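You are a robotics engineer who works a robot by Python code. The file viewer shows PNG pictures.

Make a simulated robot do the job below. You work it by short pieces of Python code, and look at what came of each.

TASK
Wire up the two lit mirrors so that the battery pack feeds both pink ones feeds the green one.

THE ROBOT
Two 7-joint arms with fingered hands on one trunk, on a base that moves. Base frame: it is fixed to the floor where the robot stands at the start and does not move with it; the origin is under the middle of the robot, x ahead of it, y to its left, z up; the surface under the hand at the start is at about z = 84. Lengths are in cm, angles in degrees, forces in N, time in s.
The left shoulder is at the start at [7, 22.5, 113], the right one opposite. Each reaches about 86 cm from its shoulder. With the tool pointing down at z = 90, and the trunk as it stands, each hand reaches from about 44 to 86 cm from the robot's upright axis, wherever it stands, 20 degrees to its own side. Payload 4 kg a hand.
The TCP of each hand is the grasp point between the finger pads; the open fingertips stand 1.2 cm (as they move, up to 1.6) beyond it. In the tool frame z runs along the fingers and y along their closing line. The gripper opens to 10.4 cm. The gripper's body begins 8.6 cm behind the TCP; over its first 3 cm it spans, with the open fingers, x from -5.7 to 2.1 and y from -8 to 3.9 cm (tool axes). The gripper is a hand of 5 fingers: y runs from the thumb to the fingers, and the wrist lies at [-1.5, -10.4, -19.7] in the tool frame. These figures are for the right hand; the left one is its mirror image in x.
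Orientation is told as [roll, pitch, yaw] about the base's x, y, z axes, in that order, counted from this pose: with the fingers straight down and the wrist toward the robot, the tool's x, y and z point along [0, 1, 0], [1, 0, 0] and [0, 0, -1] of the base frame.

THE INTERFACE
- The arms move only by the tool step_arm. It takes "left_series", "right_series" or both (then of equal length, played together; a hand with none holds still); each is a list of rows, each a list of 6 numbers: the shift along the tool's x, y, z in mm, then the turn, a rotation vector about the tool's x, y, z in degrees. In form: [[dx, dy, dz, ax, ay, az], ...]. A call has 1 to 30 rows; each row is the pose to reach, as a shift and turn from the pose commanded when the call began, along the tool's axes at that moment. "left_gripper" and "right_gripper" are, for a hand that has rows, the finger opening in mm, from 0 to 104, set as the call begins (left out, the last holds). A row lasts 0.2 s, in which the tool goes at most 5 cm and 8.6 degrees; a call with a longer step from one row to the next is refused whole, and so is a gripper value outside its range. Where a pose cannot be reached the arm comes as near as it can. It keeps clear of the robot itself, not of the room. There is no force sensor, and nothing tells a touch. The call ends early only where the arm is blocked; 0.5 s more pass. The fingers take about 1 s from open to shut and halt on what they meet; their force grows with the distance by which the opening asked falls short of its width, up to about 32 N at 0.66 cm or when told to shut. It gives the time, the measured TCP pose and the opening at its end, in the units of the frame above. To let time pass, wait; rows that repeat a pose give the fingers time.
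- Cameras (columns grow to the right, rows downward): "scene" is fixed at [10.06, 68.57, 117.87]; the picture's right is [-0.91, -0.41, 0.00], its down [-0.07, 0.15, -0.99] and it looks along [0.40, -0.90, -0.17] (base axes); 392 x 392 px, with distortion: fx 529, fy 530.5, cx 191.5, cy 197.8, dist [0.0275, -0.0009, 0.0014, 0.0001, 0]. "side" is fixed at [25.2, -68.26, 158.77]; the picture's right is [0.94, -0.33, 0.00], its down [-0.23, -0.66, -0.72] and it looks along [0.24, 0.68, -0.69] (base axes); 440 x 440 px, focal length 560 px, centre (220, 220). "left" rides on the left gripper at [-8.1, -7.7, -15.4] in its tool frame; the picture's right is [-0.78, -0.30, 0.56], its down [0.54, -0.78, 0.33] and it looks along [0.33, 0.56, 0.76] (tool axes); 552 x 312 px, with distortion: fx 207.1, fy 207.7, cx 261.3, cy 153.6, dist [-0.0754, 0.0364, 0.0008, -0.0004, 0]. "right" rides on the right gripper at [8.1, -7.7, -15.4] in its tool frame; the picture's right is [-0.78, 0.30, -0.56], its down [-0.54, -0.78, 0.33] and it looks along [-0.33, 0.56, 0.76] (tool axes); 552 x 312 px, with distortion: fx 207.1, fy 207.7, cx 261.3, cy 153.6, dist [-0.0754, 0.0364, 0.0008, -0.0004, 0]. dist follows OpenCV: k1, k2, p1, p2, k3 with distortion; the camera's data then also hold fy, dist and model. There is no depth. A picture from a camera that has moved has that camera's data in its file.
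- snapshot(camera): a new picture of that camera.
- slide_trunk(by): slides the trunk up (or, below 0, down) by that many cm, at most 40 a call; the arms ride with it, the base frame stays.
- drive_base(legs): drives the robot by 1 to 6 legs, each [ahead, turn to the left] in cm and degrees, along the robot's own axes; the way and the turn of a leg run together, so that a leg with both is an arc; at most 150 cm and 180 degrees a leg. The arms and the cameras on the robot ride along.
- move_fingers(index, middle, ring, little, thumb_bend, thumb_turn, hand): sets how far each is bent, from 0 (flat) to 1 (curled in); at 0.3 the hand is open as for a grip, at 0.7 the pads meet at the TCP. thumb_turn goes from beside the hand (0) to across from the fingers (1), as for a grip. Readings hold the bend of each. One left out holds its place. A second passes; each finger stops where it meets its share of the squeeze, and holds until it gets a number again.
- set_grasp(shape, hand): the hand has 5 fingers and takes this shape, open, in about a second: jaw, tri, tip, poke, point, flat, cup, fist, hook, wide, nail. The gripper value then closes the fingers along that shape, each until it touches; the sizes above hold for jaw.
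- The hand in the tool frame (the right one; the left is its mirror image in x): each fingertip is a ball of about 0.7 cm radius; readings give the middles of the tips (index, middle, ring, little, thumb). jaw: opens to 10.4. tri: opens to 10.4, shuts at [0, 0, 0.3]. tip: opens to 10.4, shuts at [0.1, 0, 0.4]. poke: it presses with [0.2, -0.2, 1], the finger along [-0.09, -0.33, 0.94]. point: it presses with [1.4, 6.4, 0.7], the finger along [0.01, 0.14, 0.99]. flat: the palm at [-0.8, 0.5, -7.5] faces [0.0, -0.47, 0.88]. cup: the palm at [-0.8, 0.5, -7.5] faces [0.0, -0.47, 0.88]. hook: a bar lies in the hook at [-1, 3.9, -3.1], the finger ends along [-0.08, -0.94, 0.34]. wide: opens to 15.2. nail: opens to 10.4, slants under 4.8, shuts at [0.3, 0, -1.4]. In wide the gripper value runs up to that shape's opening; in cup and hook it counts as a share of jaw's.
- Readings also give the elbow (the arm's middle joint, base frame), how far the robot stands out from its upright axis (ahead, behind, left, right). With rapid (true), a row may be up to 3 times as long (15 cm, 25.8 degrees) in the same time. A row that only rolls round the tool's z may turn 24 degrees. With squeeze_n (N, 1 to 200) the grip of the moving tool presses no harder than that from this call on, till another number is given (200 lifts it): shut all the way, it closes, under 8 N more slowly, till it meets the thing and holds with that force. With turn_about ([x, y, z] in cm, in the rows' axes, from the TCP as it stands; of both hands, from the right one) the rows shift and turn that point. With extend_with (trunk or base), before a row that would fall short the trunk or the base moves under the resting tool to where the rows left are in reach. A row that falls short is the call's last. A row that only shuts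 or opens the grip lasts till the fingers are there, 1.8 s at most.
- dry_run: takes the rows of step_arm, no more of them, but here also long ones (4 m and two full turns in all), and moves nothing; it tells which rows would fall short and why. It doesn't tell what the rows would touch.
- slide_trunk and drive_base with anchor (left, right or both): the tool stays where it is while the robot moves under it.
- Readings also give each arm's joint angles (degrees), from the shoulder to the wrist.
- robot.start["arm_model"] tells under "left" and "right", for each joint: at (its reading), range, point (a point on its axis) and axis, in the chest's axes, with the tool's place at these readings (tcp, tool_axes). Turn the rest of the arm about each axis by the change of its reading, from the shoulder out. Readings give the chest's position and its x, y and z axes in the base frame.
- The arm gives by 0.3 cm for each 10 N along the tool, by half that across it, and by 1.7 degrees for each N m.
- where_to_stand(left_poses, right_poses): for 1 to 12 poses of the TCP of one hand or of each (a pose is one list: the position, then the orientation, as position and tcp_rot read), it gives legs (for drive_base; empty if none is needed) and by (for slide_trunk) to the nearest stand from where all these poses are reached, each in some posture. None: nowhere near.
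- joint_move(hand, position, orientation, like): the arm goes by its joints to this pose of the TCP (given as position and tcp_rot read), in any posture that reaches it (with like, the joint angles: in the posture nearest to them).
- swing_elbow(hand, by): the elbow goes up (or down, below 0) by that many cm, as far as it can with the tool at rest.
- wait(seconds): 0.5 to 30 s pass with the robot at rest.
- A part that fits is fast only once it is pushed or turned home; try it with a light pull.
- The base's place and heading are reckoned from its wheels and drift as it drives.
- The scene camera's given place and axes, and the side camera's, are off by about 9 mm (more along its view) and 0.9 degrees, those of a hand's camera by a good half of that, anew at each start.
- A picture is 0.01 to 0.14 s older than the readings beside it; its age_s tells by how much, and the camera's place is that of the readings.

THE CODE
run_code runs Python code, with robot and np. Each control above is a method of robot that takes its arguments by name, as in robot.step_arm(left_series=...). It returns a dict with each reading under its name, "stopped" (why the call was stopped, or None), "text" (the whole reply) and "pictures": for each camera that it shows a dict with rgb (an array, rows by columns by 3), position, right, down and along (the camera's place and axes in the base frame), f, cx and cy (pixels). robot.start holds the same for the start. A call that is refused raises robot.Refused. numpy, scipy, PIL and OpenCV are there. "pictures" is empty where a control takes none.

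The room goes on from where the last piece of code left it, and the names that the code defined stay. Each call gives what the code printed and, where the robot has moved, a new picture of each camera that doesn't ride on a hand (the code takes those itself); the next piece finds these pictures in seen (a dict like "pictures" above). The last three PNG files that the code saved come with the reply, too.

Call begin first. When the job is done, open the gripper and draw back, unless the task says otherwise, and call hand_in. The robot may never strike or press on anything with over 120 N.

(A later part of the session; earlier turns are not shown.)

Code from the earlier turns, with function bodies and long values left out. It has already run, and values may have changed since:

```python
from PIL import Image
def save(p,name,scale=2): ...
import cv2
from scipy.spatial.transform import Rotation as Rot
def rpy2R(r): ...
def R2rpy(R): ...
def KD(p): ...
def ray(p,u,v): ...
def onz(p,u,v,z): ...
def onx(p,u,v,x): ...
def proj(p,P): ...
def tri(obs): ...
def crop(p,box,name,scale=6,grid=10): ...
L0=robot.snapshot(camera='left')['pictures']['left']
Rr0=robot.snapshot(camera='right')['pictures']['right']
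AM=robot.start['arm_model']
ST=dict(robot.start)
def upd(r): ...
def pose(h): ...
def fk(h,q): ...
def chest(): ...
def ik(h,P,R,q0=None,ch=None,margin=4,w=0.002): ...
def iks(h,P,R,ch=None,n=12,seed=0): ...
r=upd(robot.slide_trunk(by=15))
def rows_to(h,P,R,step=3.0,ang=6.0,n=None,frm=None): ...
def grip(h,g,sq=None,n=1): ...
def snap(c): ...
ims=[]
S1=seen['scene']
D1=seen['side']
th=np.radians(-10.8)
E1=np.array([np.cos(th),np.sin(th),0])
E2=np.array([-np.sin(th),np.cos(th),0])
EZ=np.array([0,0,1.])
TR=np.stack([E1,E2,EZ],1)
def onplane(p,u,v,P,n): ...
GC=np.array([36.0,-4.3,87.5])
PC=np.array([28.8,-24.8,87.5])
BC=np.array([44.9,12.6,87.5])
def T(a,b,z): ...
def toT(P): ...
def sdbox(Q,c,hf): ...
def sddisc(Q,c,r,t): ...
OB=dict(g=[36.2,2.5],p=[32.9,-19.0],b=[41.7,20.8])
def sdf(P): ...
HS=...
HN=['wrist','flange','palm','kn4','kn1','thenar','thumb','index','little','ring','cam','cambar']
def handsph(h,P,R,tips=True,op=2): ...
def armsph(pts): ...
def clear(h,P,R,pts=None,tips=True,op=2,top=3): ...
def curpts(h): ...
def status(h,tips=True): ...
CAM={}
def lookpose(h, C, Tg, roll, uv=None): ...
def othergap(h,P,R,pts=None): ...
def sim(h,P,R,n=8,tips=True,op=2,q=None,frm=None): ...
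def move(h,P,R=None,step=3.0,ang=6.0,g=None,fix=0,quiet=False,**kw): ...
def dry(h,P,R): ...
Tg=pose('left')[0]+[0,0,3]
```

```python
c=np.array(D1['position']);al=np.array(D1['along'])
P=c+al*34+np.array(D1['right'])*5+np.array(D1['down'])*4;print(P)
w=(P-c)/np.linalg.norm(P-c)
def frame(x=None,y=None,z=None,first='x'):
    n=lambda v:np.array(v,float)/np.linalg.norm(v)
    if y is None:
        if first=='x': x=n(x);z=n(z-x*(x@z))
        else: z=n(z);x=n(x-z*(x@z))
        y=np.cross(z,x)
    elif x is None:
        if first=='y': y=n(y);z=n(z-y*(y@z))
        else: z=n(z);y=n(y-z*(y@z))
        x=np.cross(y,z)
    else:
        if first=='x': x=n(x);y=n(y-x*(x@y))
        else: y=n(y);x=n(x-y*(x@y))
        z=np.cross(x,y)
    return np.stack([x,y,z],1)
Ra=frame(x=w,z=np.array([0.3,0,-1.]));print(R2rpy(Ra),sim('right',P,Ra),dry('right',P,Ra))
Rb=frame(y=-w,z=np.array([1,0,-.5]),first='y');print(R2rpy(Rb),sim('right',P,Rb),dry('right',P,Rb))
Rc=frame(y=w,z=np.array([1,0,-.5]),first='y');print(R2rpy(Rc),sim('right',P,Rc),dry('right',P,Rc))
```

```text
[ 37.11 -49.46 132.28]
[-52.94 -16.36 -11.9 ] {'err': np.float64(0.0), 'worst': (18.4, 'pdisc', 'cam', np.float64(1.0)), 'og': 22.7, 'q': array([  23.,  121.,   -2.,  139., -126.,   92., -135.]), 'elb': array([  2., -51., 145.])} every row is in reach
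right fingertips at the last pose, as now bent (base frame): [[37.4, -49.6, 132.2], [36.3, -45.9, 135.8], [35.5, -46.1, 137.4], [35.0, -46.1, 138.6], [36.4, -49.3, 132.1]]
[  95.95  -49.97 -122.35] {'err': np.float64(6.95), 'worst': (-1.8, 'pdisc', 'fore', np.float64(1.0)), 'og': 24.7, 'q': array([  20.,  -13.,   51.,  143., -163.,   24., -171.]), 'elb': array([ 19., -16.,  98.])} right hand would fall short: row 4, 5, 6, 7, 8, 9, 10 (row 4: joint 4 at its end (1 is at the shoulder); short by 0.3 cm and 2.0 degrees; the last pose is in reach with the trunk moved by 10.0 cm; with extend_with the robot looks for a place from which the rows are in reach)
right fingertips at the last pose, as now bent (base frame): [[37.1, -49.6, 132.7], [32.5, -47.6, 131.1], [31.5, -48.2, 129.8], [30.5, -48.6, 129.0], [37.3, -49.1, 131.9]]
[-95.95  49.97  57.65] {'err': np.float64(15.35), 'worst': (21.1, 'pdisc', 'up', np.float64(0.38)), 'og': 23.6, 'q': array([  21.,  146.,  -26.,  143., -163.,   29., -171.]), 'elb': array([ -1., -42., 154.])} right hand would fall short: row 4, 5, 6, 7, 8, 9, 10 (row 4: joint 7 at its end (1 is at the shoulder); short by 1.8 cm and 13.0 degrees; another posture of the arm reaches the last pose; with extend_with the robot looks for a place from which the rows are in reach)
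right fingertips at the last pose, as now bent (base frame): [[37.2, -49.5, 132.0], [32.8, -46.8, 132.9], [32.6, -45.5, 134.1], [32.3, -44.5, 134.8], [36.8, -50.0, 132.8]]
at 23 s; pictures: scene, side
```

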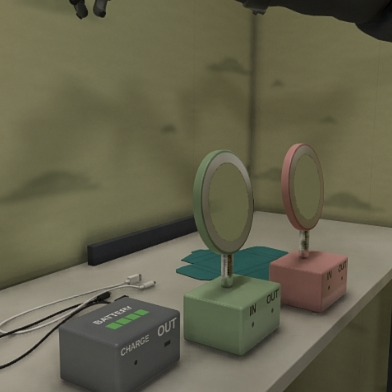

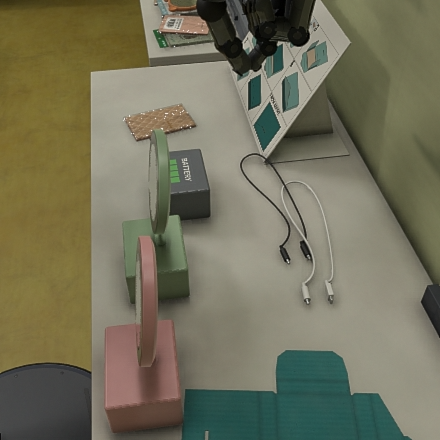

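```python
move('right',P,Ra);status('right')
ims=[];HP={}
for sh in ['tip','nail','tri']:
    upd(robot.set_grasp(shape=sh,hand='right'));grip('right',11)
    p=snap('side');HP[sh]=p
    im=np.ascontiguousarray(p['rgb']).astype(np.uint8)
    Pn,Rn=pose('right')
    im=cv2.resize(np.clip((im/255.)**.6*255,0,255).astype(np.uint8),None,fx=2.5,fy=2.5,interpolation=cv2.INTER_CUBIC)
    for q in list(ST['right_fingertips'])+[[0,0,0],[0,0,-5],[0,0,-10]]:
        u,v=proj(p,Pn+Rn@np.array(q))[0];cv2.circle(im,(int(u*2.5),int(v*2.5)),3,(255,0,0),-1)
    ims.append(im[250:850,350:950])
Image.fromarray(np.hstack(ims)).save('a.png')
```

```text
moved right err 0.29 0.3
right P [ 36.92 -49.58 132.1 ] T [ 45.56 -41.78 132.1 ] rpy [-53.0, -16.4, -11.6] op 1.12 q [24.8, 119.1, -2.1, 139.6, -126.9, 92.9, -137.3] elb [2.1, -51.28, 143.3] [(18.2, 'pdisc', 'cam'), (28.1, 'gdisc', 'cam'), (33.5, 'pstem', 'cam')]
at 35 s; pictures: scene, side, a.png
```

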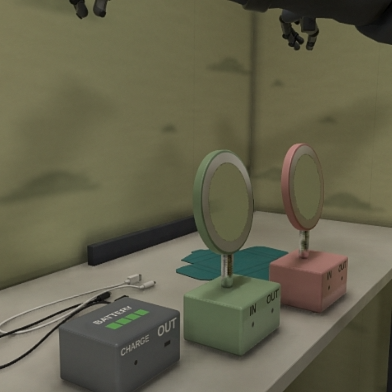

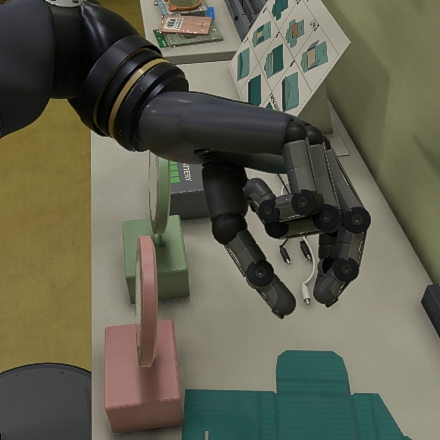

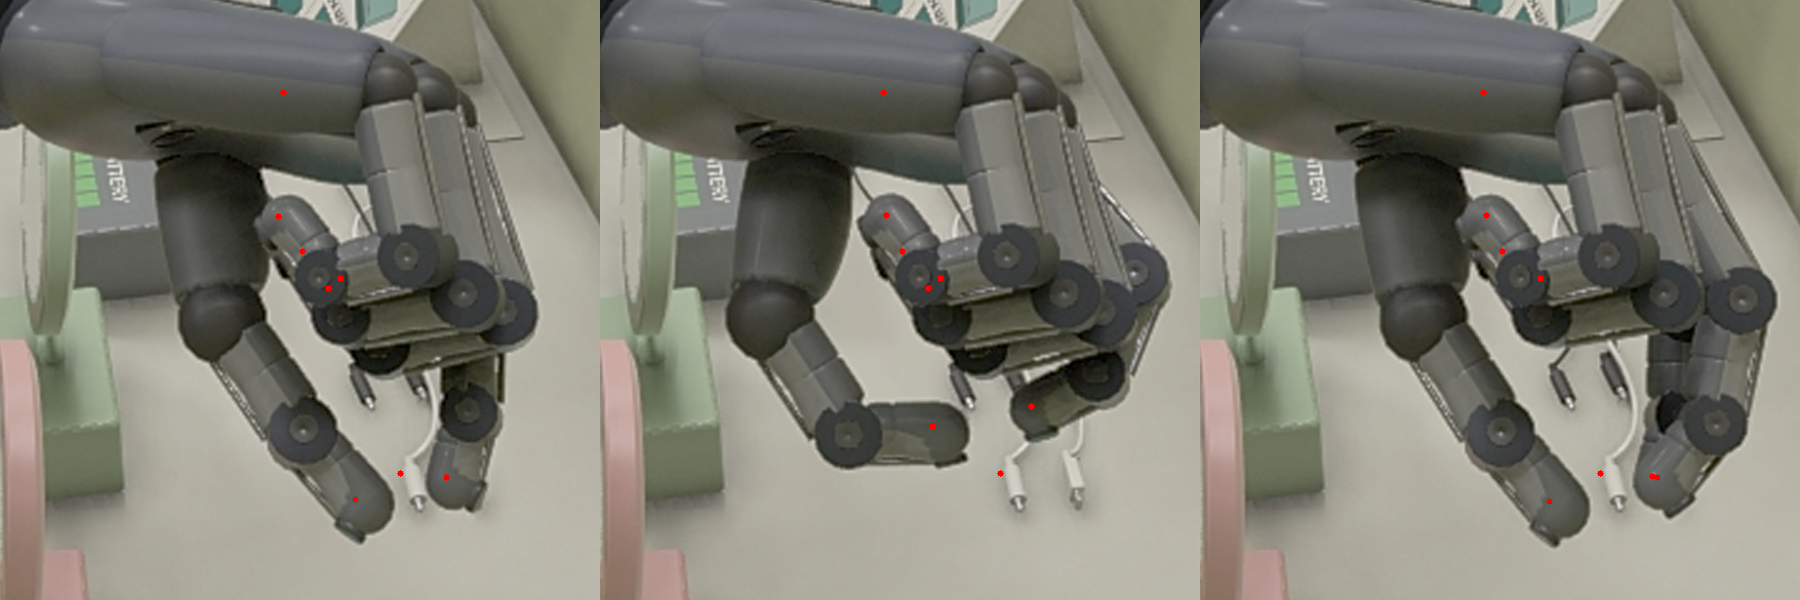

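```python
upd(robot.set_grasp(shape='tip',hand='right'));grip('right',25)
def gR(h,d,n,al):
    # d: horizontal direction the index side faces; n: 'down' ; al: lean toward little finger
    d=np.array(d,float)/np.linalg.norm(d);n=np.array(n,float);n=n-d*(n@d);n/=np.linalg.norm(n);a=np.radians(al)
    z=np.sin(a)*d+np.cos(a)*n;xi=np.cos(a)*d-np.sin(a)*n
    x=xi if h=='right' else -xi
    return np.stack([x,np.cross(z,x),z],1)
dW=np.array([0.15,-1,0])
for h,d in [('right',-dW),('left',dW)]:
  for al in [20,35]:
    R=gR(h,d,-EZ,al);P=np.array([61.5,-17.5,85.3])
    print(h,al,R2rpy(R))
    for q,pts in iks(h,P,R,n=10): print('   ',q.round(0),pts[3].round(0),[c for c in clear(h,P,R,pts,top=4) if c[1]!='table'][:2])
```

```text
right 20 [20.    0.    8.53]
    [  48.   41.  -68.   79. -121.   36. -145.] [ 27. -43. 111.] [(1.8, 'pdisc', 'fore'), (10.5, 'bar', 'little')]
    [  90.   32. -140.   79.   11.   -5.  129.] [ 35. -39. 126.] [(8.9, 'pdisc', 'fore'), (10.5, 'bar', 'little')]
    [  56.   43.  -81.   79. -119.   30. -139.] [ 28. -44. 114.] [(3.3, 'pdisc', 'fore'), (10.5, 'bar', 'little')]
    [ 26.  22. -22.  79.  42. -58.  11.] [ 22. -34. 101.] [(-5.6, 'pdisc', 'fore'), (1.7, 'pstem', 'fore')]
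    [ 31. -19.  36.  79.   5. -77. -33.] [ 25. -13. 102.] [(-4.8, 'pdisc', 'fore'), (-1.4, 'gdisc', 'fore')]
    [  47.   41.  -66.   79. -122.   37. -146.] [ 27. -43. 111.] [(1.6, 'pdisc', 'fore'), (10.5, 'bar', 'little')]
    [ 26.  -9.  20.  79.  16. -74. -21.] [ 23. -18.  99.] [(-5.4, 'pdisc', 'fore'), (-1.3, 'pstem', 'fore')]
    [  27.   24.  -24.   79. -136.   57. -168.] [ 22. -35. 102.] [(-5.2, 'pdisc', 'fore'), (2.3, 'pstem', 'fore')]
right 35 [35.    0.    8.53]
    [  75.   41. -118.   71.  -13.   10.  144.] [ 32. -43. 120.] [(6.9, 'pdisc', 'up'), (10.1, 'bar', 'kn4')]
    [ 79. -19. 126.  71. 139.  71. 101.] [ 38. -13. 121.] [(3.4, 'gdisc', 'elbow'), (5.2, 'pdisc', 'up')]
    [ 25.  16.  -7.  71.  55. -61.  -4.] [ 22. -31. 100.] [(-6.6, 'pdisc', 'fore'), (0.2, 'pstem', 'fore')]
    [ 26.  22. -16.  71.  61. -56.   0.] [ 22. -34. 101.] [(-4.8, 'pdisc', 'fore'), (2.5, 'pstem', 'fore')]
    [ 40. -19.  54.  71.   8. -83. -40.] [ 28. -13. 104.] [(-5.6, 'pdisc', 'fore'), (-2.3, 'gdisc', 'fore')]
    [ 34. -15.  43.  71.  16. -82. -33.] [ 26. -16. 102.] [(-7.3, 'pdisc', 'fore'), (0.1, 'gdisc', 'fore')]
left 20 [-20.     0.     8.53]
    [  62.  -10.  -94.   50. -152.   50.  -81.] [ 35.  15. 113.] [(-2.7, 'gdisc', 'fore'), (6.7, 'gstem', 'fore')]
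    [ 63. -10. -96.  50.  30. -50. 100.] [ 36.  15. 113.] [(-2.6, 'gdisc', 'fore'), (6.9, 'gstem', 'fore')]
    [  68.  -11. -105.   50. -144.   48.  -75.] [ 36.  14. 115.] [(-2.0, 'gdisc', 'fore'), (7.7, 'gstem', 'fore')]
    [ 41. -17. -47.  50.  -5. -55.  70.] [ 28.  11. 105.] [(-6.4, 'gdisc', 'fore'), (2.4, 'gstem', 'fore')]
    [ 39. -19. -43.  50.  -9. -55.  67.] [ 27.  10. 105.] [(-6.7, 'gdisc', 'fore'), (2.1, 'gstem', 'fore')]
    [  56.  -10.  -82.   50. -160.   53.  -88.] [ 34.  15. 110.] [(-3.7, 'gdisc', 'fore'), (5.6, 'gstem', 'fore')]
    [ 39. -19. -43.  50.  -9. -55.  67.] [ 27.  10. 105.] [(-6.7, 'gdisc', 'fore'), (2.1, 'gstem', 'fore')]
    [  56.  -10.  -82.   50. -160.   53.  -88.] [ 34.  15. 110.] [(-3.7, 'gdisc', 'fore'), (5.6, 'gstem', 'fore')]
left 35 [-35.     0.     8.53]
    [  61.   -3.  -97.   57. -160.   38.  -64.] [ 36.  19. 112.] [(-1.1, 'gdisc', 'fore'), (6.0, 'gstem', 'fore')]
    [ 62.  -3. -99.  57.  21. -37. 118.] [ 36.  19. 112.] [(-1.1, 'gdisc', 'fore'), (6.1, 'gstem', 'fore')]
    [ 39.  -8. -55.  57.   4. -43.  80.] [ 28.  16. 104.] [(-3.9, 'gdisc', 'fore'), (2.7, 'gstem', 'fore')]
    [ 29. -19. -29.  57.  -7. -43.  57.] [ 24.  11. 102.] [(-5.1, 'gdisc', 'fore'), (0.1, 'gstem', 'fore')]
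    [ 29. -19. -29.  57.  -7. -43.  57.] [ 24.  11. 102.] [(-5.1, 'gdisc', 'fore'), (0.1, 'gstem', 'fore')]
    [  61.   -3.  -97.   57. -160.   38.  -64.] [ 36.  19. 112.] [(-1.1, 'gdisc', 'fore'), (6.0, 'gstem', 'fore')]
    [ 29. -19. -29.  57.  -7. -43.  57.] [ 24.  11. 102.] [(-5.1, 'gdisc', 'fore'), (0.1, 'gstem', 'fore')]
    [  61.   -3.  -97.   57. -160.   38.  -64.] [ 36.  19. 112.] [(-1.1, 'gdisc', 'fore'), (6.0, 'gstem', 'fore')]
at 38 s; pictures: scene, side
```

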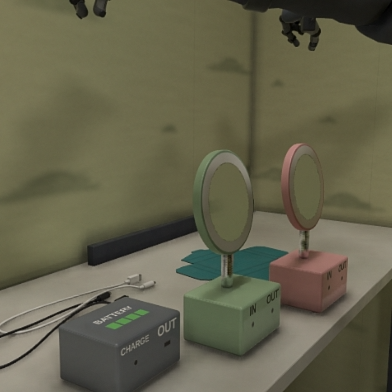

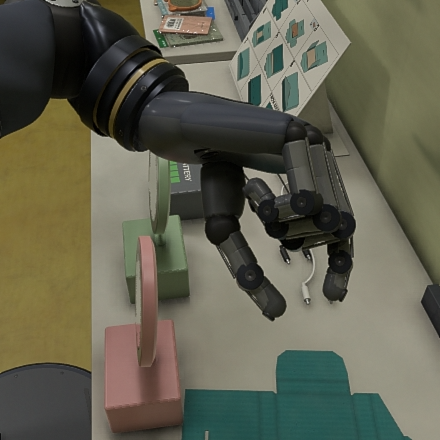

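```python
def search(h,Cs,Tg,rolls=range(-180,180,20),uvs=[None],top=6,minclear=3):
    out=[];q0=np.array(ST[h+'_joint angles']);rg=np.array(AM[h]['range'])
    for C in Cs:
      for uv in uvs:
        for roll in rolls:
            P,R=lookpose(h,np.array(C,float),Tg,roll,uv)
            c0=clear(h,P,R,None,True,ST[h+'_opening'])[0]
            if c0[0]<minclear: continue
            s=sim(h,P,R,n=5)
            ang=np.degrees(Rot.from_matrix(pose(h)[1].T@R).magnitude())
            m=min((s['q']-rg[:,0]).min(),(rg[:,1]-s['q']).min())
            out.append(((s['err']>.3)*1000+(s['worst'][0]<minclear)*300+(s['og']<2)*300+ang-2*min(m,15),C,uv,roll,P,R,s,c0,ang))
    out.sort(key=lambda x:x[0])
    for o in out[:top]: print(round(o[0]),np.array(o[1]),o[2],o[3],o[4],R2rpy(o[5]),o[6],o[7],round(o[8]))
    return out
o=search('right',[(25,-55,135),(30,-60,130)],(-40,-10,0),uvs=[(100,150),(100,260)])
```

```text
44 [ 25 -55 135] (100, 260) 160 [ 17.36 -61.93 118.91] [ -8.37  26.11 -51.61] {'err': np.float64(0.0), 'worst': (20.1, 'pdisc', 'cam', np.float64(0.2)), 'og': 35.4, 'q': array([  62.,  131.,  -58.,  106.,  -81.,   88., -152.]), 'elb': array([-11., -49., 139.])} (31.6, 'pdisc', 'ttip') 74
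46 [ 30 -60 130] (100, 260) 160 [ 21.55 -66.3  114.06] [ -9.42  29.11 -52.93] {'err': np.float64(0.0), 'worst': (19.6, 'pdisc', 'cam', np.float64(0.2)), 'og': 35.9, 'q': array([  52.,  121.,  -60.,   94.,  -83.,   82., -154.]), 'elb': array([ -5., -52., 138.])} (28.1, 'table', 'itip') 76
51 [ 30 -60 130] (100, 260) -180 [ 18.1  -65.67 116.16] [-20.25  23.9  -74.51] {'err': np.float64(0.0), 'worst': (19.4, 'pdisc', 'cam', np.float64(0.2)), 'og': 34.9, 'q': array([  50.,  125.,  -57.,  100.,  -90.,   90., -134.]), 'elb': array([ -6., -51., 140.])} (30.3, 'table', 'itip') 81
55 [ 25 -55 135] (100, 260) -180 [ 13.82 -61.28 120.83] [-18.13  21.44 -72.85] {'err': np.float64(0.0), 'worst': (19.8, 'pdisc', 'cam', np.float64(0.2)), 'og': 34.4, 'q': array([  60.,  135.,  -55.,  112.,  -88.,   96., -134.]), 'elb': array([-12., -47., 140.])} (32.1, 'pdisc', 'cam') 79
64 [ 30 -60 130] (100, 260) -160 [ 15.28 -63.77 118.41] [-27.96  15.63 -93.86] {'err': np.float64(0.0), 'worst': (19.1, 'pdisc', 'cam', np.float64(0.2)), 'og': 33.7, 'q': array([  48.,  127.,  -54.,  106.,  -94.,  102., -114.]), 'elb': array([ -6., -50., 141.])} (32.5, 'pdisc', 'cam') 90
67 [ 25 -55 135] (100, 150) 160 [ 12.3  -60.92 122.01] [-24.91  44.14 -57.29] {'err': np.float64(0.0), 'worst': (20.6, 'pdisc', 'cam', np.float64(0.2)), 'og': 34.9, 'q': array([  51.,  129.,  -52.,  100.,  -80.,  107., -161.]), 'elb': array([ -7., -49., 141.])} (32.2, 'pdisc', 'cam') 83
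at 38 s; pictures: none, as the robot has not moved
```

```python
P,R=o[1][4],o[1][5]
P=P+[3,8,4]
print(sim('right',P,R),dry('right',P,R))
move('right',P,R);status('right')
p=snap('right')
im=cv2.resize(np.ascontiguousarray(p['rgb']).astype(np.uint8),None,fx=2,fy=2,interpolation=cv2.INTER_CUBIC)
for x in [0,-30,-60,-90]:
    for y in [-30,0,30]:
        u,v=proj(p,[x,y,0])[0];cv2.circle(im,(int(u*2),int(v*2)),3,(255,0,0),-1);cv2.putText(im,f'{x},{y}',(int(u*2),int(v*2)),0,.4,(255,255,255))
Image.fromarray(im).save('a.png')
```

```text
{'err': np.float64(0.0), 'worst': (19.3, 'pdisc', 'cam', np.float64(0.12)), 'og': 33.1, 'q': array([  51.,  120.,  -48.,  106.,  -81.,   91., -140.]), 'elb': array([ -4., -52., 139.])} every row is in reach
right fingertips at the last pose, as now bent (base frame): [[25.5, -59.3, 117.1], [25.7, -59.9, 122.7], [24.7, -61.0, 123.7], [24.1, -61.8, 124.6], [23.4, -56.8, 119.0]]
moved right err 0.36 0.4
right P [ 24.66 -58.1  118.34] T [ 35.11 -52.45 118.34] rpy [-9.2, 29.2, -53.2] op 2.35 q [51.8, 120.3, -47.3, 105.5, -81.2, 92.4, -139.5] elb [-3.96, -51.61, 138.62] [(23.5, 'pdisc', 'up'), (32.4, 'table', 'itip'), (35.3, 'pstem', 'up')]
at 41 s; pictures: scene, side, a.png
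```

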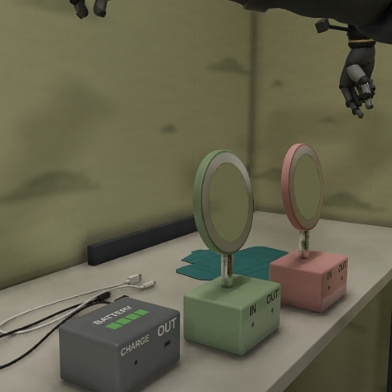

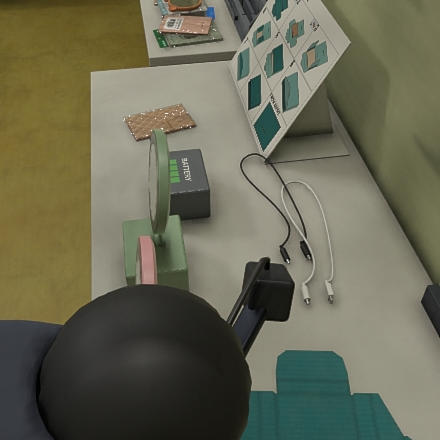

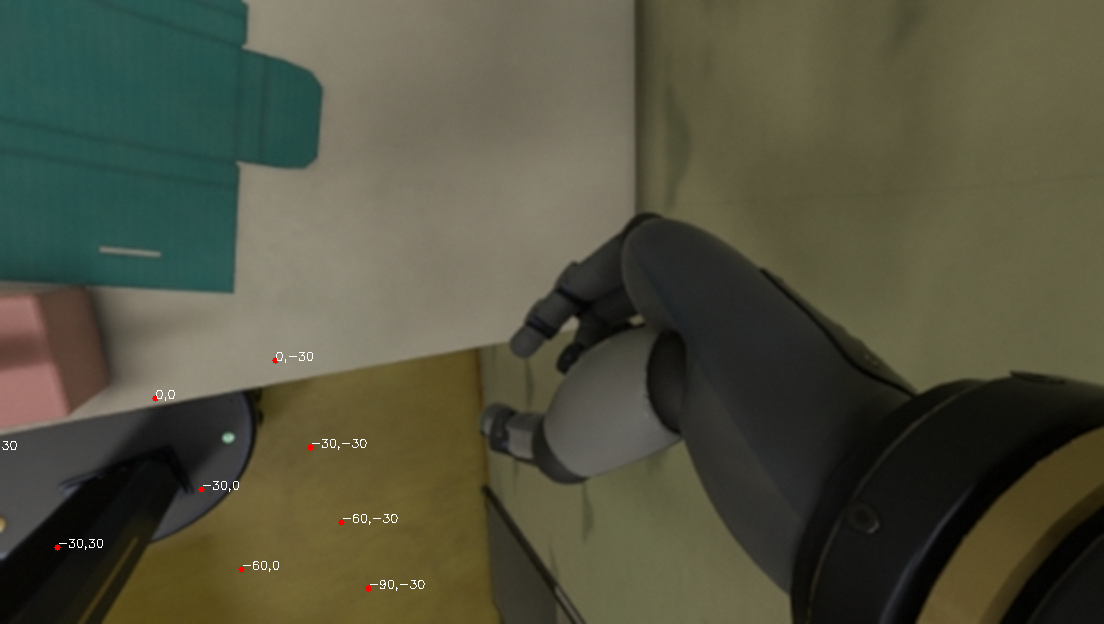

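```python
print(toT(onz(p,318,20,84)),toT(onz(p,318,100,84)),toT(onz(p,245,300,0)))
_sdf=sdf
def sdf(P):
    o=_sdf(P);o['rwall']=toT(np.atleast_2d(P))[:,1]+74;return o
P=np.array([45,-25,126.]);R=rpy2R([15,-15,10]);print(sim('right',P,R))
move('right',P,R);status('right')
r=upd(robot.drive_base(legs=[[-22,0]]));print(r['text'])
```

```text
[ 68.26 -88.86  84.  ] [ 45.53 -89.25  84.  ] [-110.02  -91.83    0.  ]
{'err': np.float64(0.0), 'worst': (13.4, 'rwall', 'elbow', np.float64(0.62)), 'og': 24.3, 'q': array([  65.,   80.,  -32.,  131.,  -95.,   69., -135.]), 'elb': array([ 14., -55., 127.])}
moved right err 0.07 0.5
right P [ 45.06 -25.03 125.99] T [ 48.95 -16.14 125.99] rpy [14.5, -14.9, 10.2] op 2.35 q [62.3, 80.3, -30.2, 131.5, -95.2, 68.9, -135.0] elb [13.69, -54.8, 126.4] [(15.6, 'rwall', 'elbow'), (17.4, 'pdisc', 'up'), (21.6, 'gdisc', 'ttip')]
clock: 45.5
left_position: [26.86, 12.12, 130.54]
left_tcp_rot: [0.0, -0.3, -0.4]
left_opening: 0.85
left_shape: tip
left_bend: [0.65, 0.93, 0.95, 0.96, 0.67, 1.0]
left_fingertips: [[-0.15, 1.2, 0.37], [0.88, -0.39, -4.76], [2.55, -0.73, -5.42], [3.63, -0.78, -6.02], [-0.02, -1.29, 0.26]]
left_joint angles: [95.6, 33.1, -54.1, 111.2, 70.1, -114.2, 65.5]
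left_elbow: [13.57, 38.84, 132.15]
right_position: [22.33, -25.37, 125.97]
right_tcp_rot: [14.7, -15.3, 9.6]
right_opening: 2.35
right_shape: tip
right_bend: [0.6, 0.93, 0.95, 0.96, 0.61, 1.0]
right_fingertips: [[-0.02, 1.87, 0.39], [-0.96, -0.41, -4.67], [-2.49, -0.65, -5.53], [-3.74, -0.75, -6.16], [0.02, -2.12, 0.28]]
right_joint angles: [62.1, 80.6, -30.1, 131.6, -95.2, 68.3, -134.9]
right_elbow: [-9.08, -54.75, 126.74]
trunk travel left (down, up): [-77.7, 16.3]
robot x, y, heading: [-21.83, 0.18, 0.1]
stands out: [53.0, 27.0, 46.8, 62.3]
chest position: [-22.5, -0.06, 128.17]
chest axes: [[1.0, -0.0057, 0.0044], [0.0057, 1.0, 0.0003], [-0.0044, -0.0002, 1.0]]
at 46 s; pictures: scene, side
```

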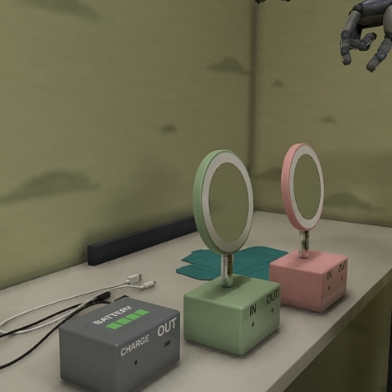

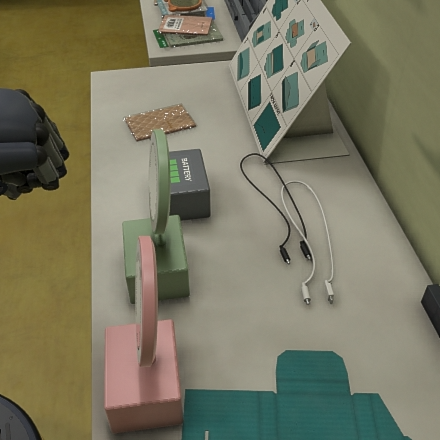

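```python
def sdf(P):
    o=_sdf(P);o['rwall']=toT(np.atleast_2d(P))[:,1]+86;return o
upd(robot.wait(seconds=1));print(ST['chest position'],ST['chest axes'])
o=search('left',[T(18,18,100),T(22,18,92)],T(36.7,18,87.6),uvs=[(400,150),(450,200),(400,60)],top=10)
```

```text
[-21.94, -0.09, 128.18] [[1.0, -0.0057, 0.0], [0.0057, 1.0, 0.0001], [0.0, -0.0001, 1.0]]
-7 [ 21.05  14.31 100.  ] (400, 60) 20 [31.9  25.36 88.67] [  4.23 -20.04   8.41] {'err': np.float64(0.0), 'worst': (3.0, 'table', 'ttip', np.float64(1.0)), 'og': 26.2, 'q': array([ 45.,  55., -82., 112.,  -7., -68.,  91.]), 'elb': array([  0.,  48., 114.])} (3.2, 'table', 'ttip') 23
2 [ 21.05  14.31 100.  ] (400, 60) 40 [34.6  25.69 92.58] [ 21.84 -23.07  -9.24] {'err': np.float64(0.0), 'worst': (6.8, 'bbox', 'itip', np.float64(1.0)), 'og': 26.0, 'q': array([ 52.,  54., -86., 113.,  -9., -68.,  75.]), 'elb': array([  2.,  48., 115.])} (7.1, 'bbox', 'index') 32
7 [ 21.05  14.31 100.  ] (400, 150) 20 [35.94 22.84 91.4 ] [ -6.55 -36.39   7.91] {'err': np.float64(0.0), 'worst': (4.0, 'bbox', 'itip', np.float64(1.0)), 'og': 26.2, 'q': array([ 38.,  53., -77., 108., -31., -57., 107.]), 'elb': array([ -1.,  48., 112.])} (4.3, 'bbox', 'itip') 37
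12 [ 21.05  14.31 100.  ] (400, 150) 40 [37.88 21.77 94.58] [ 14.29 -38.37 -15.97] {'err': np.float64(0.0), 'worst': (4.1, 'bbox', 'itip', np.float64(1.0)), 'og': 25.8, 'q': array([ 43.,  54., -78., 108., -30., -51.,  89.]), 'elb': array([ -0.,  48., 113.])} (4.0, 'bbox', 'itip') 42
18 [ 21.05  14.31 100.  ] (400, 60) 60 [36.99 24.4  96.49] [ 39.65 -20.92 -27.08] {'err': np.float64(0.0), 'worst': (6.6, 'bbox', 'itip', np.float64(1.0)), 'og': 25.4, 'q': array([ 59.,  53., -91., 113., -11., -67.,  59.]), 'elb': array([  4.,  47., 117.])} (6.7, 'bbox', 'itip') 48
21 [ 21.05  14.31 100.  ] (450, 200) 20 [36.82 23.89 94.73] [-10.44 -48.69  14.69] {'err': np.float64(0.0), 'worst': (5.8, 'bbox', 'ttip', np.float64(1.0)), 'og': 26.2, 'q': array([ 40.,  53., -82., 107., -45., -67., 118.]), 'elb': array([ -1.,  47., 112.])} (5.8, 'bbox', 'ttip') 51
24 [ 21.05  14.31 100.  ] (400, 150) 60 [39.34 19.51 97.38] [ 34.02 -33.57 -38.78] {'err': np.float64(0.0), 'worst': (5.0, 'bbox', 'ttip', np.float64(1.0)), 'og': 25.3, 'q': array([ 48.,  53., -79., 109., -27., -45.,  68.]), 'elb': array([  2.,  48., 114.])} (5.1, 'bbox', 'ttip') 54
24 [ 21.05  14.31 100.  ] (450, 200) 40 [38.67 21.67 98.1 ] [ 15.27 -51.64 -16.33] {'err': np.float64(0.0), 'worst': (5.9, 'bbox', 'ttip', np.float64(1.0)), 'og': 25.7, 'q': array([ 43.,  54., -81., 107., -49., -56., 103.]), 'elb': array([ -0.,  48., 113.])} (6.1, 'bbox', 'ttip') 54
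24 [ 21.05  14.31 100.  ] (450, 200) 0 [34.48 24.68 91.05] [-28.71 -38.48  38.52] {'err': np.float64(0.0), 'worst': (5.0, 'table', 'ttip', np.float64(1.0)), 'og': 26.5, 'q': array([ 36.,  50., -82., 106., -38., -76., 132.]), 'elb': array([ -1.,  46., 110.])} (5.3, 'table', 'ttip') 54
27 [24.98 13.56 92.  ] (400, 60) 60 [41.34 23.57 92.64] [ 45.5  -37.02 -29.95] {'err': np.float64(0.0), 'worst': (3.3, 'bbox', 'itip', np.float64(1.0)), 'og': 25.4, 'q': array([ 54.,  44., -97.,  96., -38., -67.,  83.]), 'elb': array([  5.,  44., 113.])} (3.2, 'bbox', 'itip') 57
at 46 s; pictures: scene, side
```

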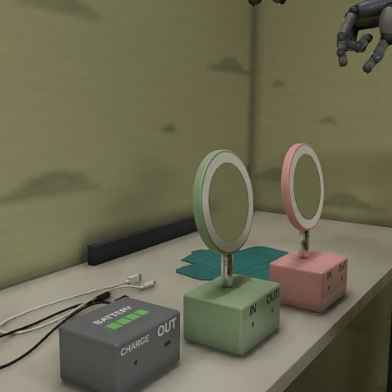

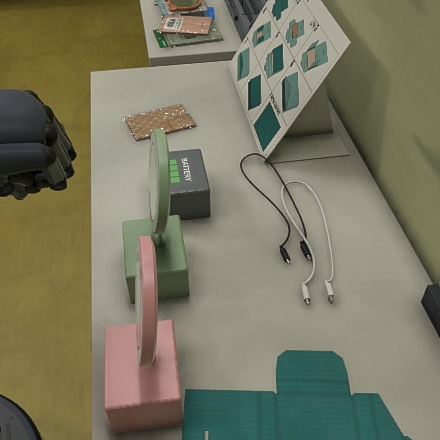

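```python
VIEWS=[]
def view(h,name=None,scale=2,wait=0.5):
    if wait: upd(robot.wait(seconds=wait))
    p=dict(snap(h));p['hand']=h;p['P'],p['R']=pose(h);p['tips']=np.array(ST[h+'_fingertips']);p['id']=len(VIEWS);VIEWS.append(p)
    if name: save(p,name,scale)
    return p
def safemove(h,P,R=None,minc=2.5,ming=1.5,tips=True,**kw):
    if R is None:R=pose(h)[1]
    s=sim(h,P,R,tips=tips,op=ST[h+'_opening'])
    if s['err']>.5 or s['worst'][0]<minc or s['og']<ming:
        print('NOT MOVED',s);return None
    d=dry(h,P,R)
    if not d.startswith('every'): print('NOT MOVED',d);return None
    return move(h,P,R,**kw)
P,R=lookpose('left',T(16,18,115),T(38,18,88),30,(400,150));safemove('left',P,R);status('left');v0=view('left','a.png')
P,R=lookpose('left',T(18,18,100),T(36.7,18,87.6),40,(400,60));safemove('left',P,R);status('left');v1=view('left','b.png')
```

```text
moved left err 0.11 0.2
left P [ 32.39  23.3  104.06] T [ 27.45  28.96 104.06] rpy [5.9, -21.3, -4.9] op 0.85 q [65.5, 63.7, -81.9, 127.7, 15.4, -66.3, 73.8] elb [0.28, 51.24, 121.65] [(14.6, 'bbox', 'itip'), (17.6, 'gdisc', 'index'), (18.6, 'table', 'ttip')]
moved left err 0.05 0.2
left P [34.64 25.7  92.61] T [29.21 31.74 92.61] rpy [21.8, -23.2, -9.1] op 0.85 q [54.6, 54.3, -89.7, 112.9, -8.9, -68.3, 76.8] elb [2.36, 48.06, 116.04] [(7.1, 'bbox', 'itip'), (7.1, 'table', 'ttip'), (15.6, 'gbox', 'cam')]
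at 51 s; pictures: scene, side, a.png, b.png
```

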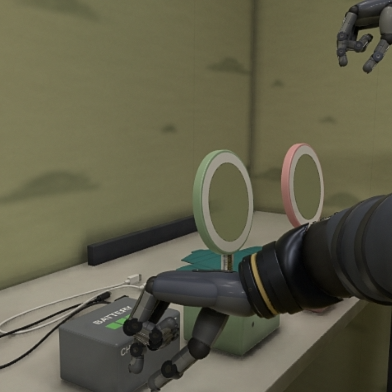

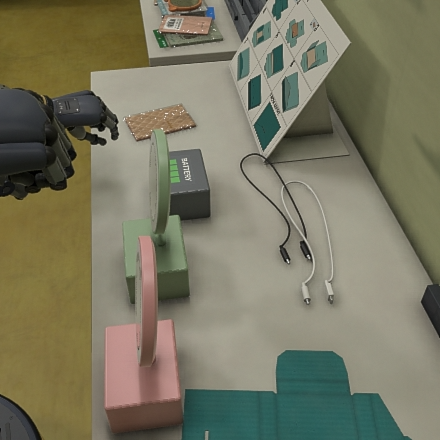

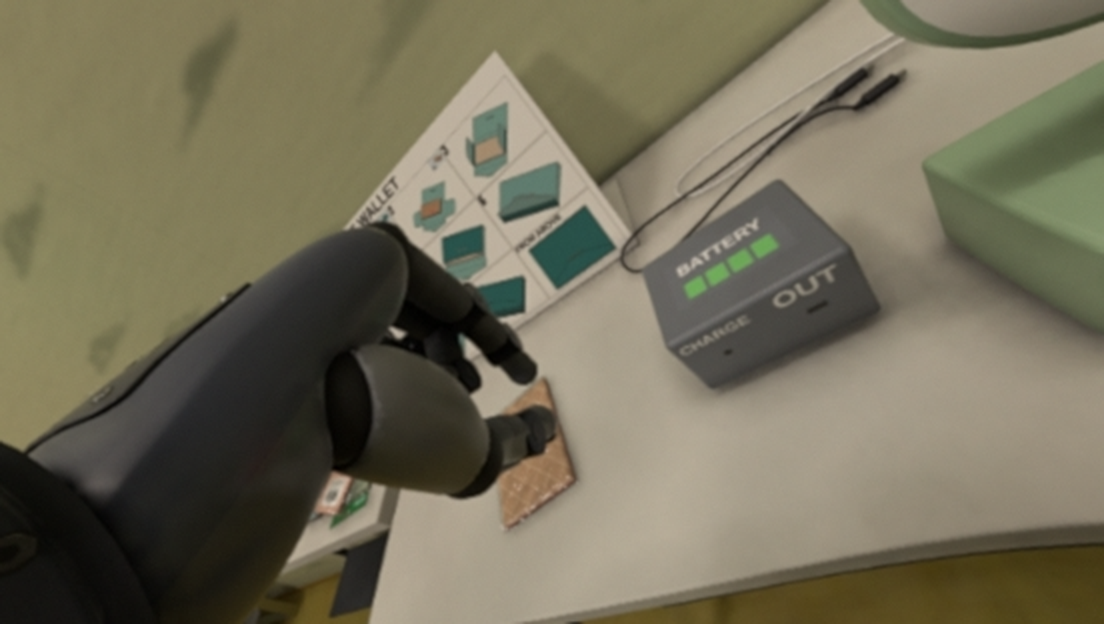

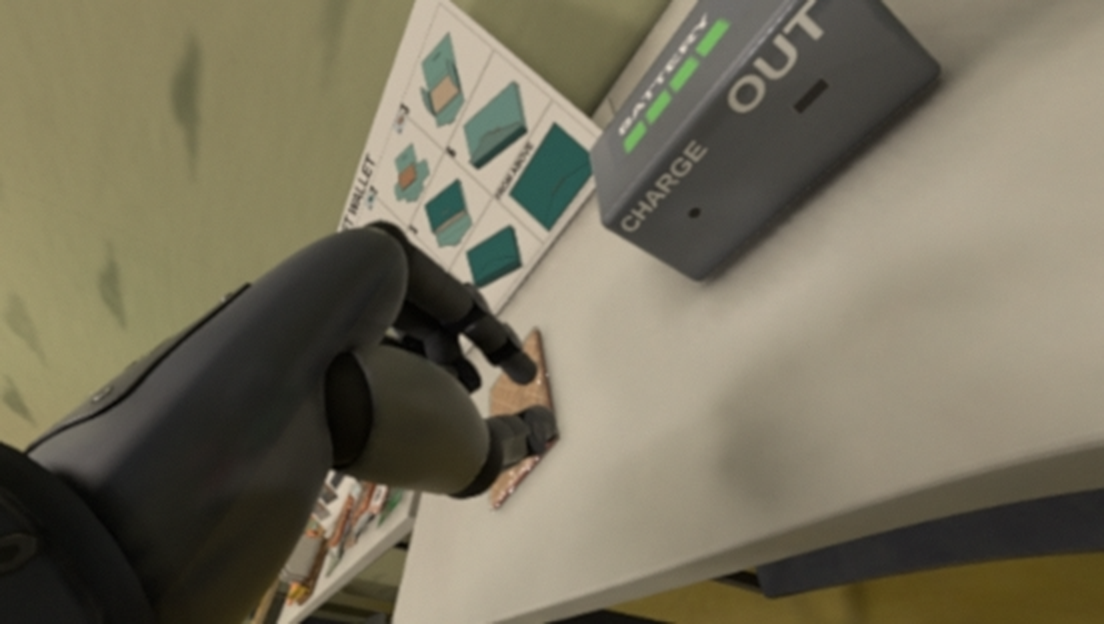

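```python
o=search('left',[T(26,18,90),T(23,18,88.5),T(28,18,89)],T(36.7,18,87.6),rolls=range(0,140,15),uvs=[(400,60),(470,100),(480,200)],top=8,minclear=2.2)
```

```text
6 [25.97 13.37 88.5 ] (400, 60) 60 [41.83 23.47 92.29] [ 51.92 -49.05 -34.35] {'err': np.float64(0.0), 'worst': (2.2, 'table', 'cam', np.float64(1.0)), 'og': 44.7, 'q': array([ 49.,  40., -96.,  87., -55., -73.,  95.]), 'elb': array([  5.,  42., 110.])} (2.2, 'table', 'cam') 36
6 [28.91 12.81 90.  ] (470, 100) 30 [43.89 24.75 88.85] [  7.84 -57.51   6.17] {'err': np.float64(0.0), 'worst': (2.2, 'bbox', 'kn1', np.float64(1.0)), 'og': 44.8, 'q': array([ 44.,  36., -89.,  77., -53., -71., 122.]), 'elb': array([  5.,  40., 108.])} (2.2, 'bbox', 'kn1') 36
7 [28.91 12.81 90.  ] (470, 100) 45 [44.51 23.71 92.47] [ 35.58 -58.43 -20.78] {'err': np.float64(0.0), 'worst': (2.2, 'bbox', 'thumb', np.float64(1.0)), 'og': 44.6, 'q': array([ 48.,  37., -93.,  80., -57., -71., 110.]), 'elb': array([  6.,  41., 110.])} (2.2, 'bbox', 'thumb') 37
11 [28.91 12.81 90.  ] (400, 60) 75 [45.57 21.08 94.73] [ 63.69 -34.12 -44.41] {'err': np.float64(0.0), 'worst': (2.3, 'bbox', 'thumb', np.float64(1.0)), 'og': 44.2, 'q': array([ 57.,  37., -99.,  87., -45., -66.,  75.]), 'elb': array([  8.,  41., 113.])} (2.3, 'bbox', 'thumb') 41
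13 [28.91 12.81 90.  ] (470, 100) 60 [44.89 21.76 95.73] [ 59.81 -52.91 -44.2 ] {'err': np.float64(0.0), 'worst': (2.6, 'bbox', 'thumb', np.float64(1.0)), 'og': 44.4, 'q': array([ 52.,  38., -96.,  83., -60., -71.,  98.]), 'elb': array([  7.,  41., 111.])} (2.6, 'bbox', 'thumb') 43
15 [25.97 13.37 88.5 ] (470, 100) 45 [41.03 24.37 92.99] [ 39.53 -67.13 -24.3 ] {'err': np.float64(0.0), 'worst': (2.2, 'table', 'cam', np.float64(1.0)), 'og': 44.9, 'q': array([ 44.,  38., -94.,  81., -66., -81., 117.]), 'elb': array([  4.,  41., 109.])} (2.2, 'table', 'cam') 45
16 [25.97 13.37 88.5 ] (400, 60) 75 [41.73 21.81 95.46] [ 70.23 -41.35 -48.42] {'err': np.float64(0.0), 'worst': (2.2, 'table', 'cam', np.float64(1.0)), 'og': 44.4, 'q': array([  53.,   40., -100.,   90.,  -57.,  -75.,   81.]), 'elb': array([  6.,  42., 112.])} (2.2, 'table', 'cam') 46
20 [25.97 13.37 88.5 ] (470, 100) 60 [40.91 22.52 96.33] [ 69.59 -59.98 -52.38] {'err': np.float64(0.0), 'worst': (2.2, 'table', 'cam', np.float64(1.0)), 'og': 44.6, 'q': array([ 48.,  39., -98.,  85., -70., -81., 103.]), 'elb': array([  5.,  42., 110.])} (2.2, 'table', 'cam') 50
at 51 s; pictures: none, as the robot has not moved
```

```python
P,R=lookpose('left',T(23.5,18,89.5),T(36.7,18,87.6),65,(470,110));safemove('left',P,R,minc=2.2,step=2,ang=5);status('left');v2=view('left','a.png')
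def zoom(p,P,name,half=30,scale=12,gam=1.0,marks=(),ret=False):
    u,v=proj(p,P)[0] if len(P)==3 else P
    box=(int(u-half),int(v-half),int(u+half),int(v+half))
    q=dict(p);q['rgb']=np.clip((np.asarray(p['rgb'])/255.)**gam*255,0,255)
    crop(q,box,name,scale,10 if half>15 else 5)
    if len(marks):
        from PIL import ImageDraw
        im=Image.open(name);d=ImageDraw.Draw(im)
        for m in marks:
            a,b=proj(p,m)[0] if len(m)==3 else m
            x=(a-box[0]+.5)*scale;y=(b-box[1]+.5)*scale;d.ellipse([x-2,y-2,x+2,y+2],fill='red')
        im.save(name)
zoom(v2,T(36.7,18,87.6),'b.png',40,10,.5)
```

```text
moved left err 0.24 0.1
left P [42.02 21.07 97.66] T [37.33 28.57 97.66] rpy [71.3, -54.1, -56.0] op 0.85 q [49.3, 40.7, -96.0, 87.6, -69.3, -74.1, 96.5] elb [4.92, 42.39, 110.85] [(3.3, 'table', 'cam'), (4.8, 'bbox', 'thumb'), (9.2, 'gbox', 'cam')]
at 54 s; pictures: scene, side, a.png, b.png
```

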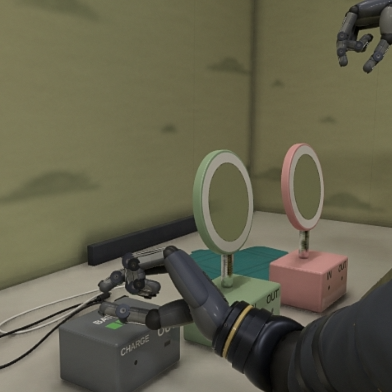

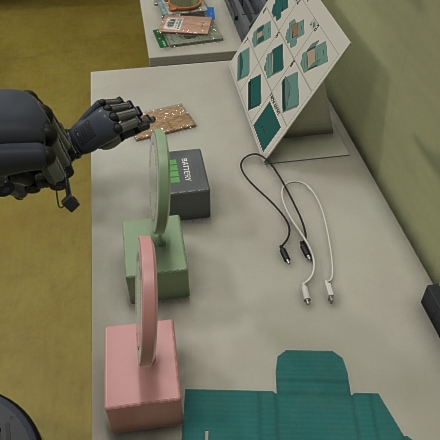

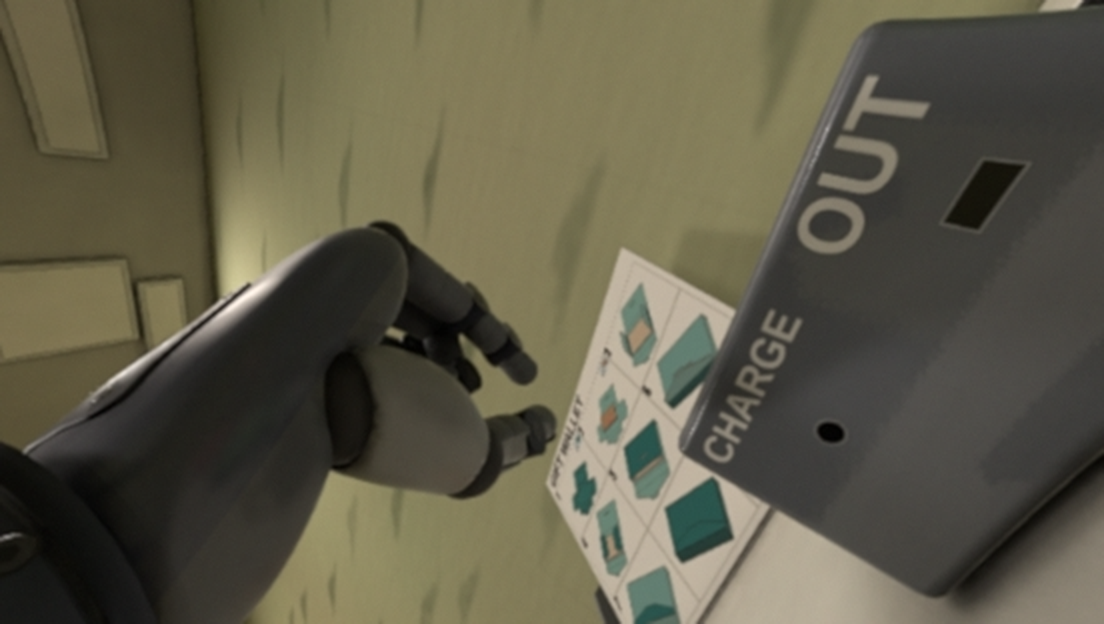

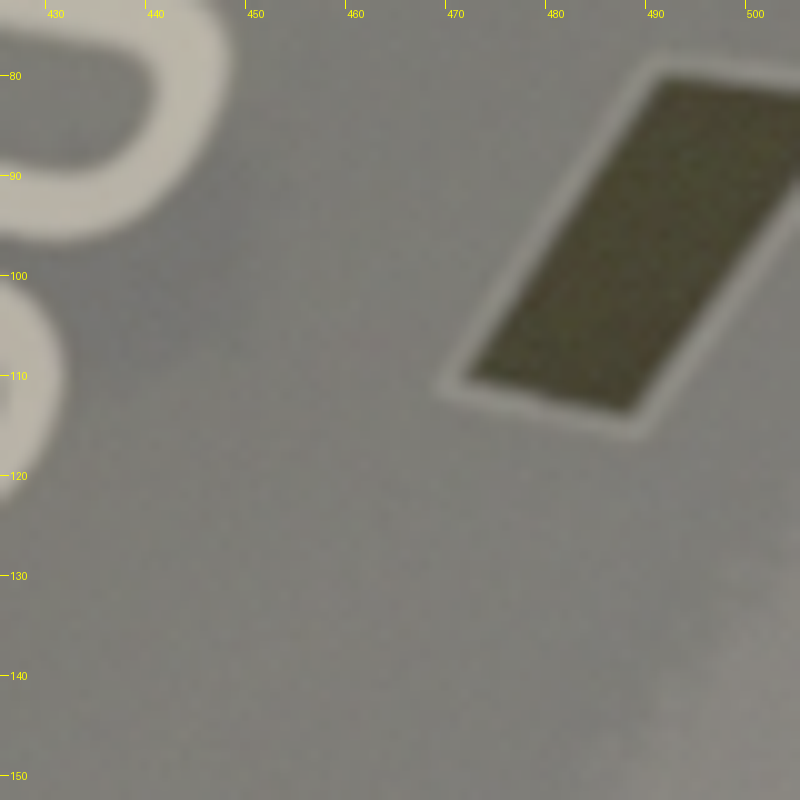

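```python
P,R=lookpose('left',T(15,16,100),T(36.7,18,87.6),55,(430,150));safemove('left',P,R,minc=2.2,step=2,ang=5);view('left')
specs=[((14,8,99),(33,10,87.6),20,(400,150)),((12,5,105),(33,10,87.6),-10,(400,150)),((16,0,96),(33,5,87.6),10,(380,80)),((14,15,97),(33,10,87.6),40,(330,70)),
((12,25,103),(36,18,87.6),70,(430,230)),((20,20,112),(38,20,89),50,(450,200)),((10,10,110),(36,15,89),10,(280,60)),((8,0,100),(31,2,87.6),35,(450,220)),((10,-6,98),(29,-8,87.6),0,(400,110))]
for C,Tg,roll,uv in specs:
    P,R=lookpose('left',T(*C),T(*Tg),roll,uv)
    if safemove('left',P,R,minc=3,quiet=True) is not None: view('left')
print(len(VIEWS))
def montage(vs,name,cols=3):
    ims=[np.asarray(v['rgb']).astype(np.uint8) for v in vs]
    while len(ims)%cols: ims.append(ims[0]*0)
    Image.fromarray(np.vstack([np.hstack(ims[i:i+cols]) for i in range(0,len(ims),cols)])).save(name)
montage(VIEWS[3:],'a.png')
```

```text
moved left err 0.1 0.2
NOT MOVED {'err': np.float64(0.0), 'worst': (-0.0, 'table', 'itip', np.float64(1.0)), 'og': 32.4, 'q': array([ 30.,  24., -84., 104., -29., -98., 114.]), 'elb': array([  1.,  34., 102.])}
NOT MOVED {'err': np.float64(0.0), 'worst': (1.6, 'table', 'ttip', np.float64(1.0)), 'og': 33.5, 'q': array([ 53.,  51., -94., 108., -14., -44.,  80.]), 'elb': array([  3.,  47., 115.])}
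NOT MOVED {'err': np.float64(0.0), 'worst': (2.2, 'table', 'itip', np.float64(1.0)), 'og': 31.5, 'q': array([ 34.,  20., -95., 107., -33., -92., 118.]), 'elb': array([  2.,  32., 102.])}
10
at 74 s; pictures: scene, side, a.png
```

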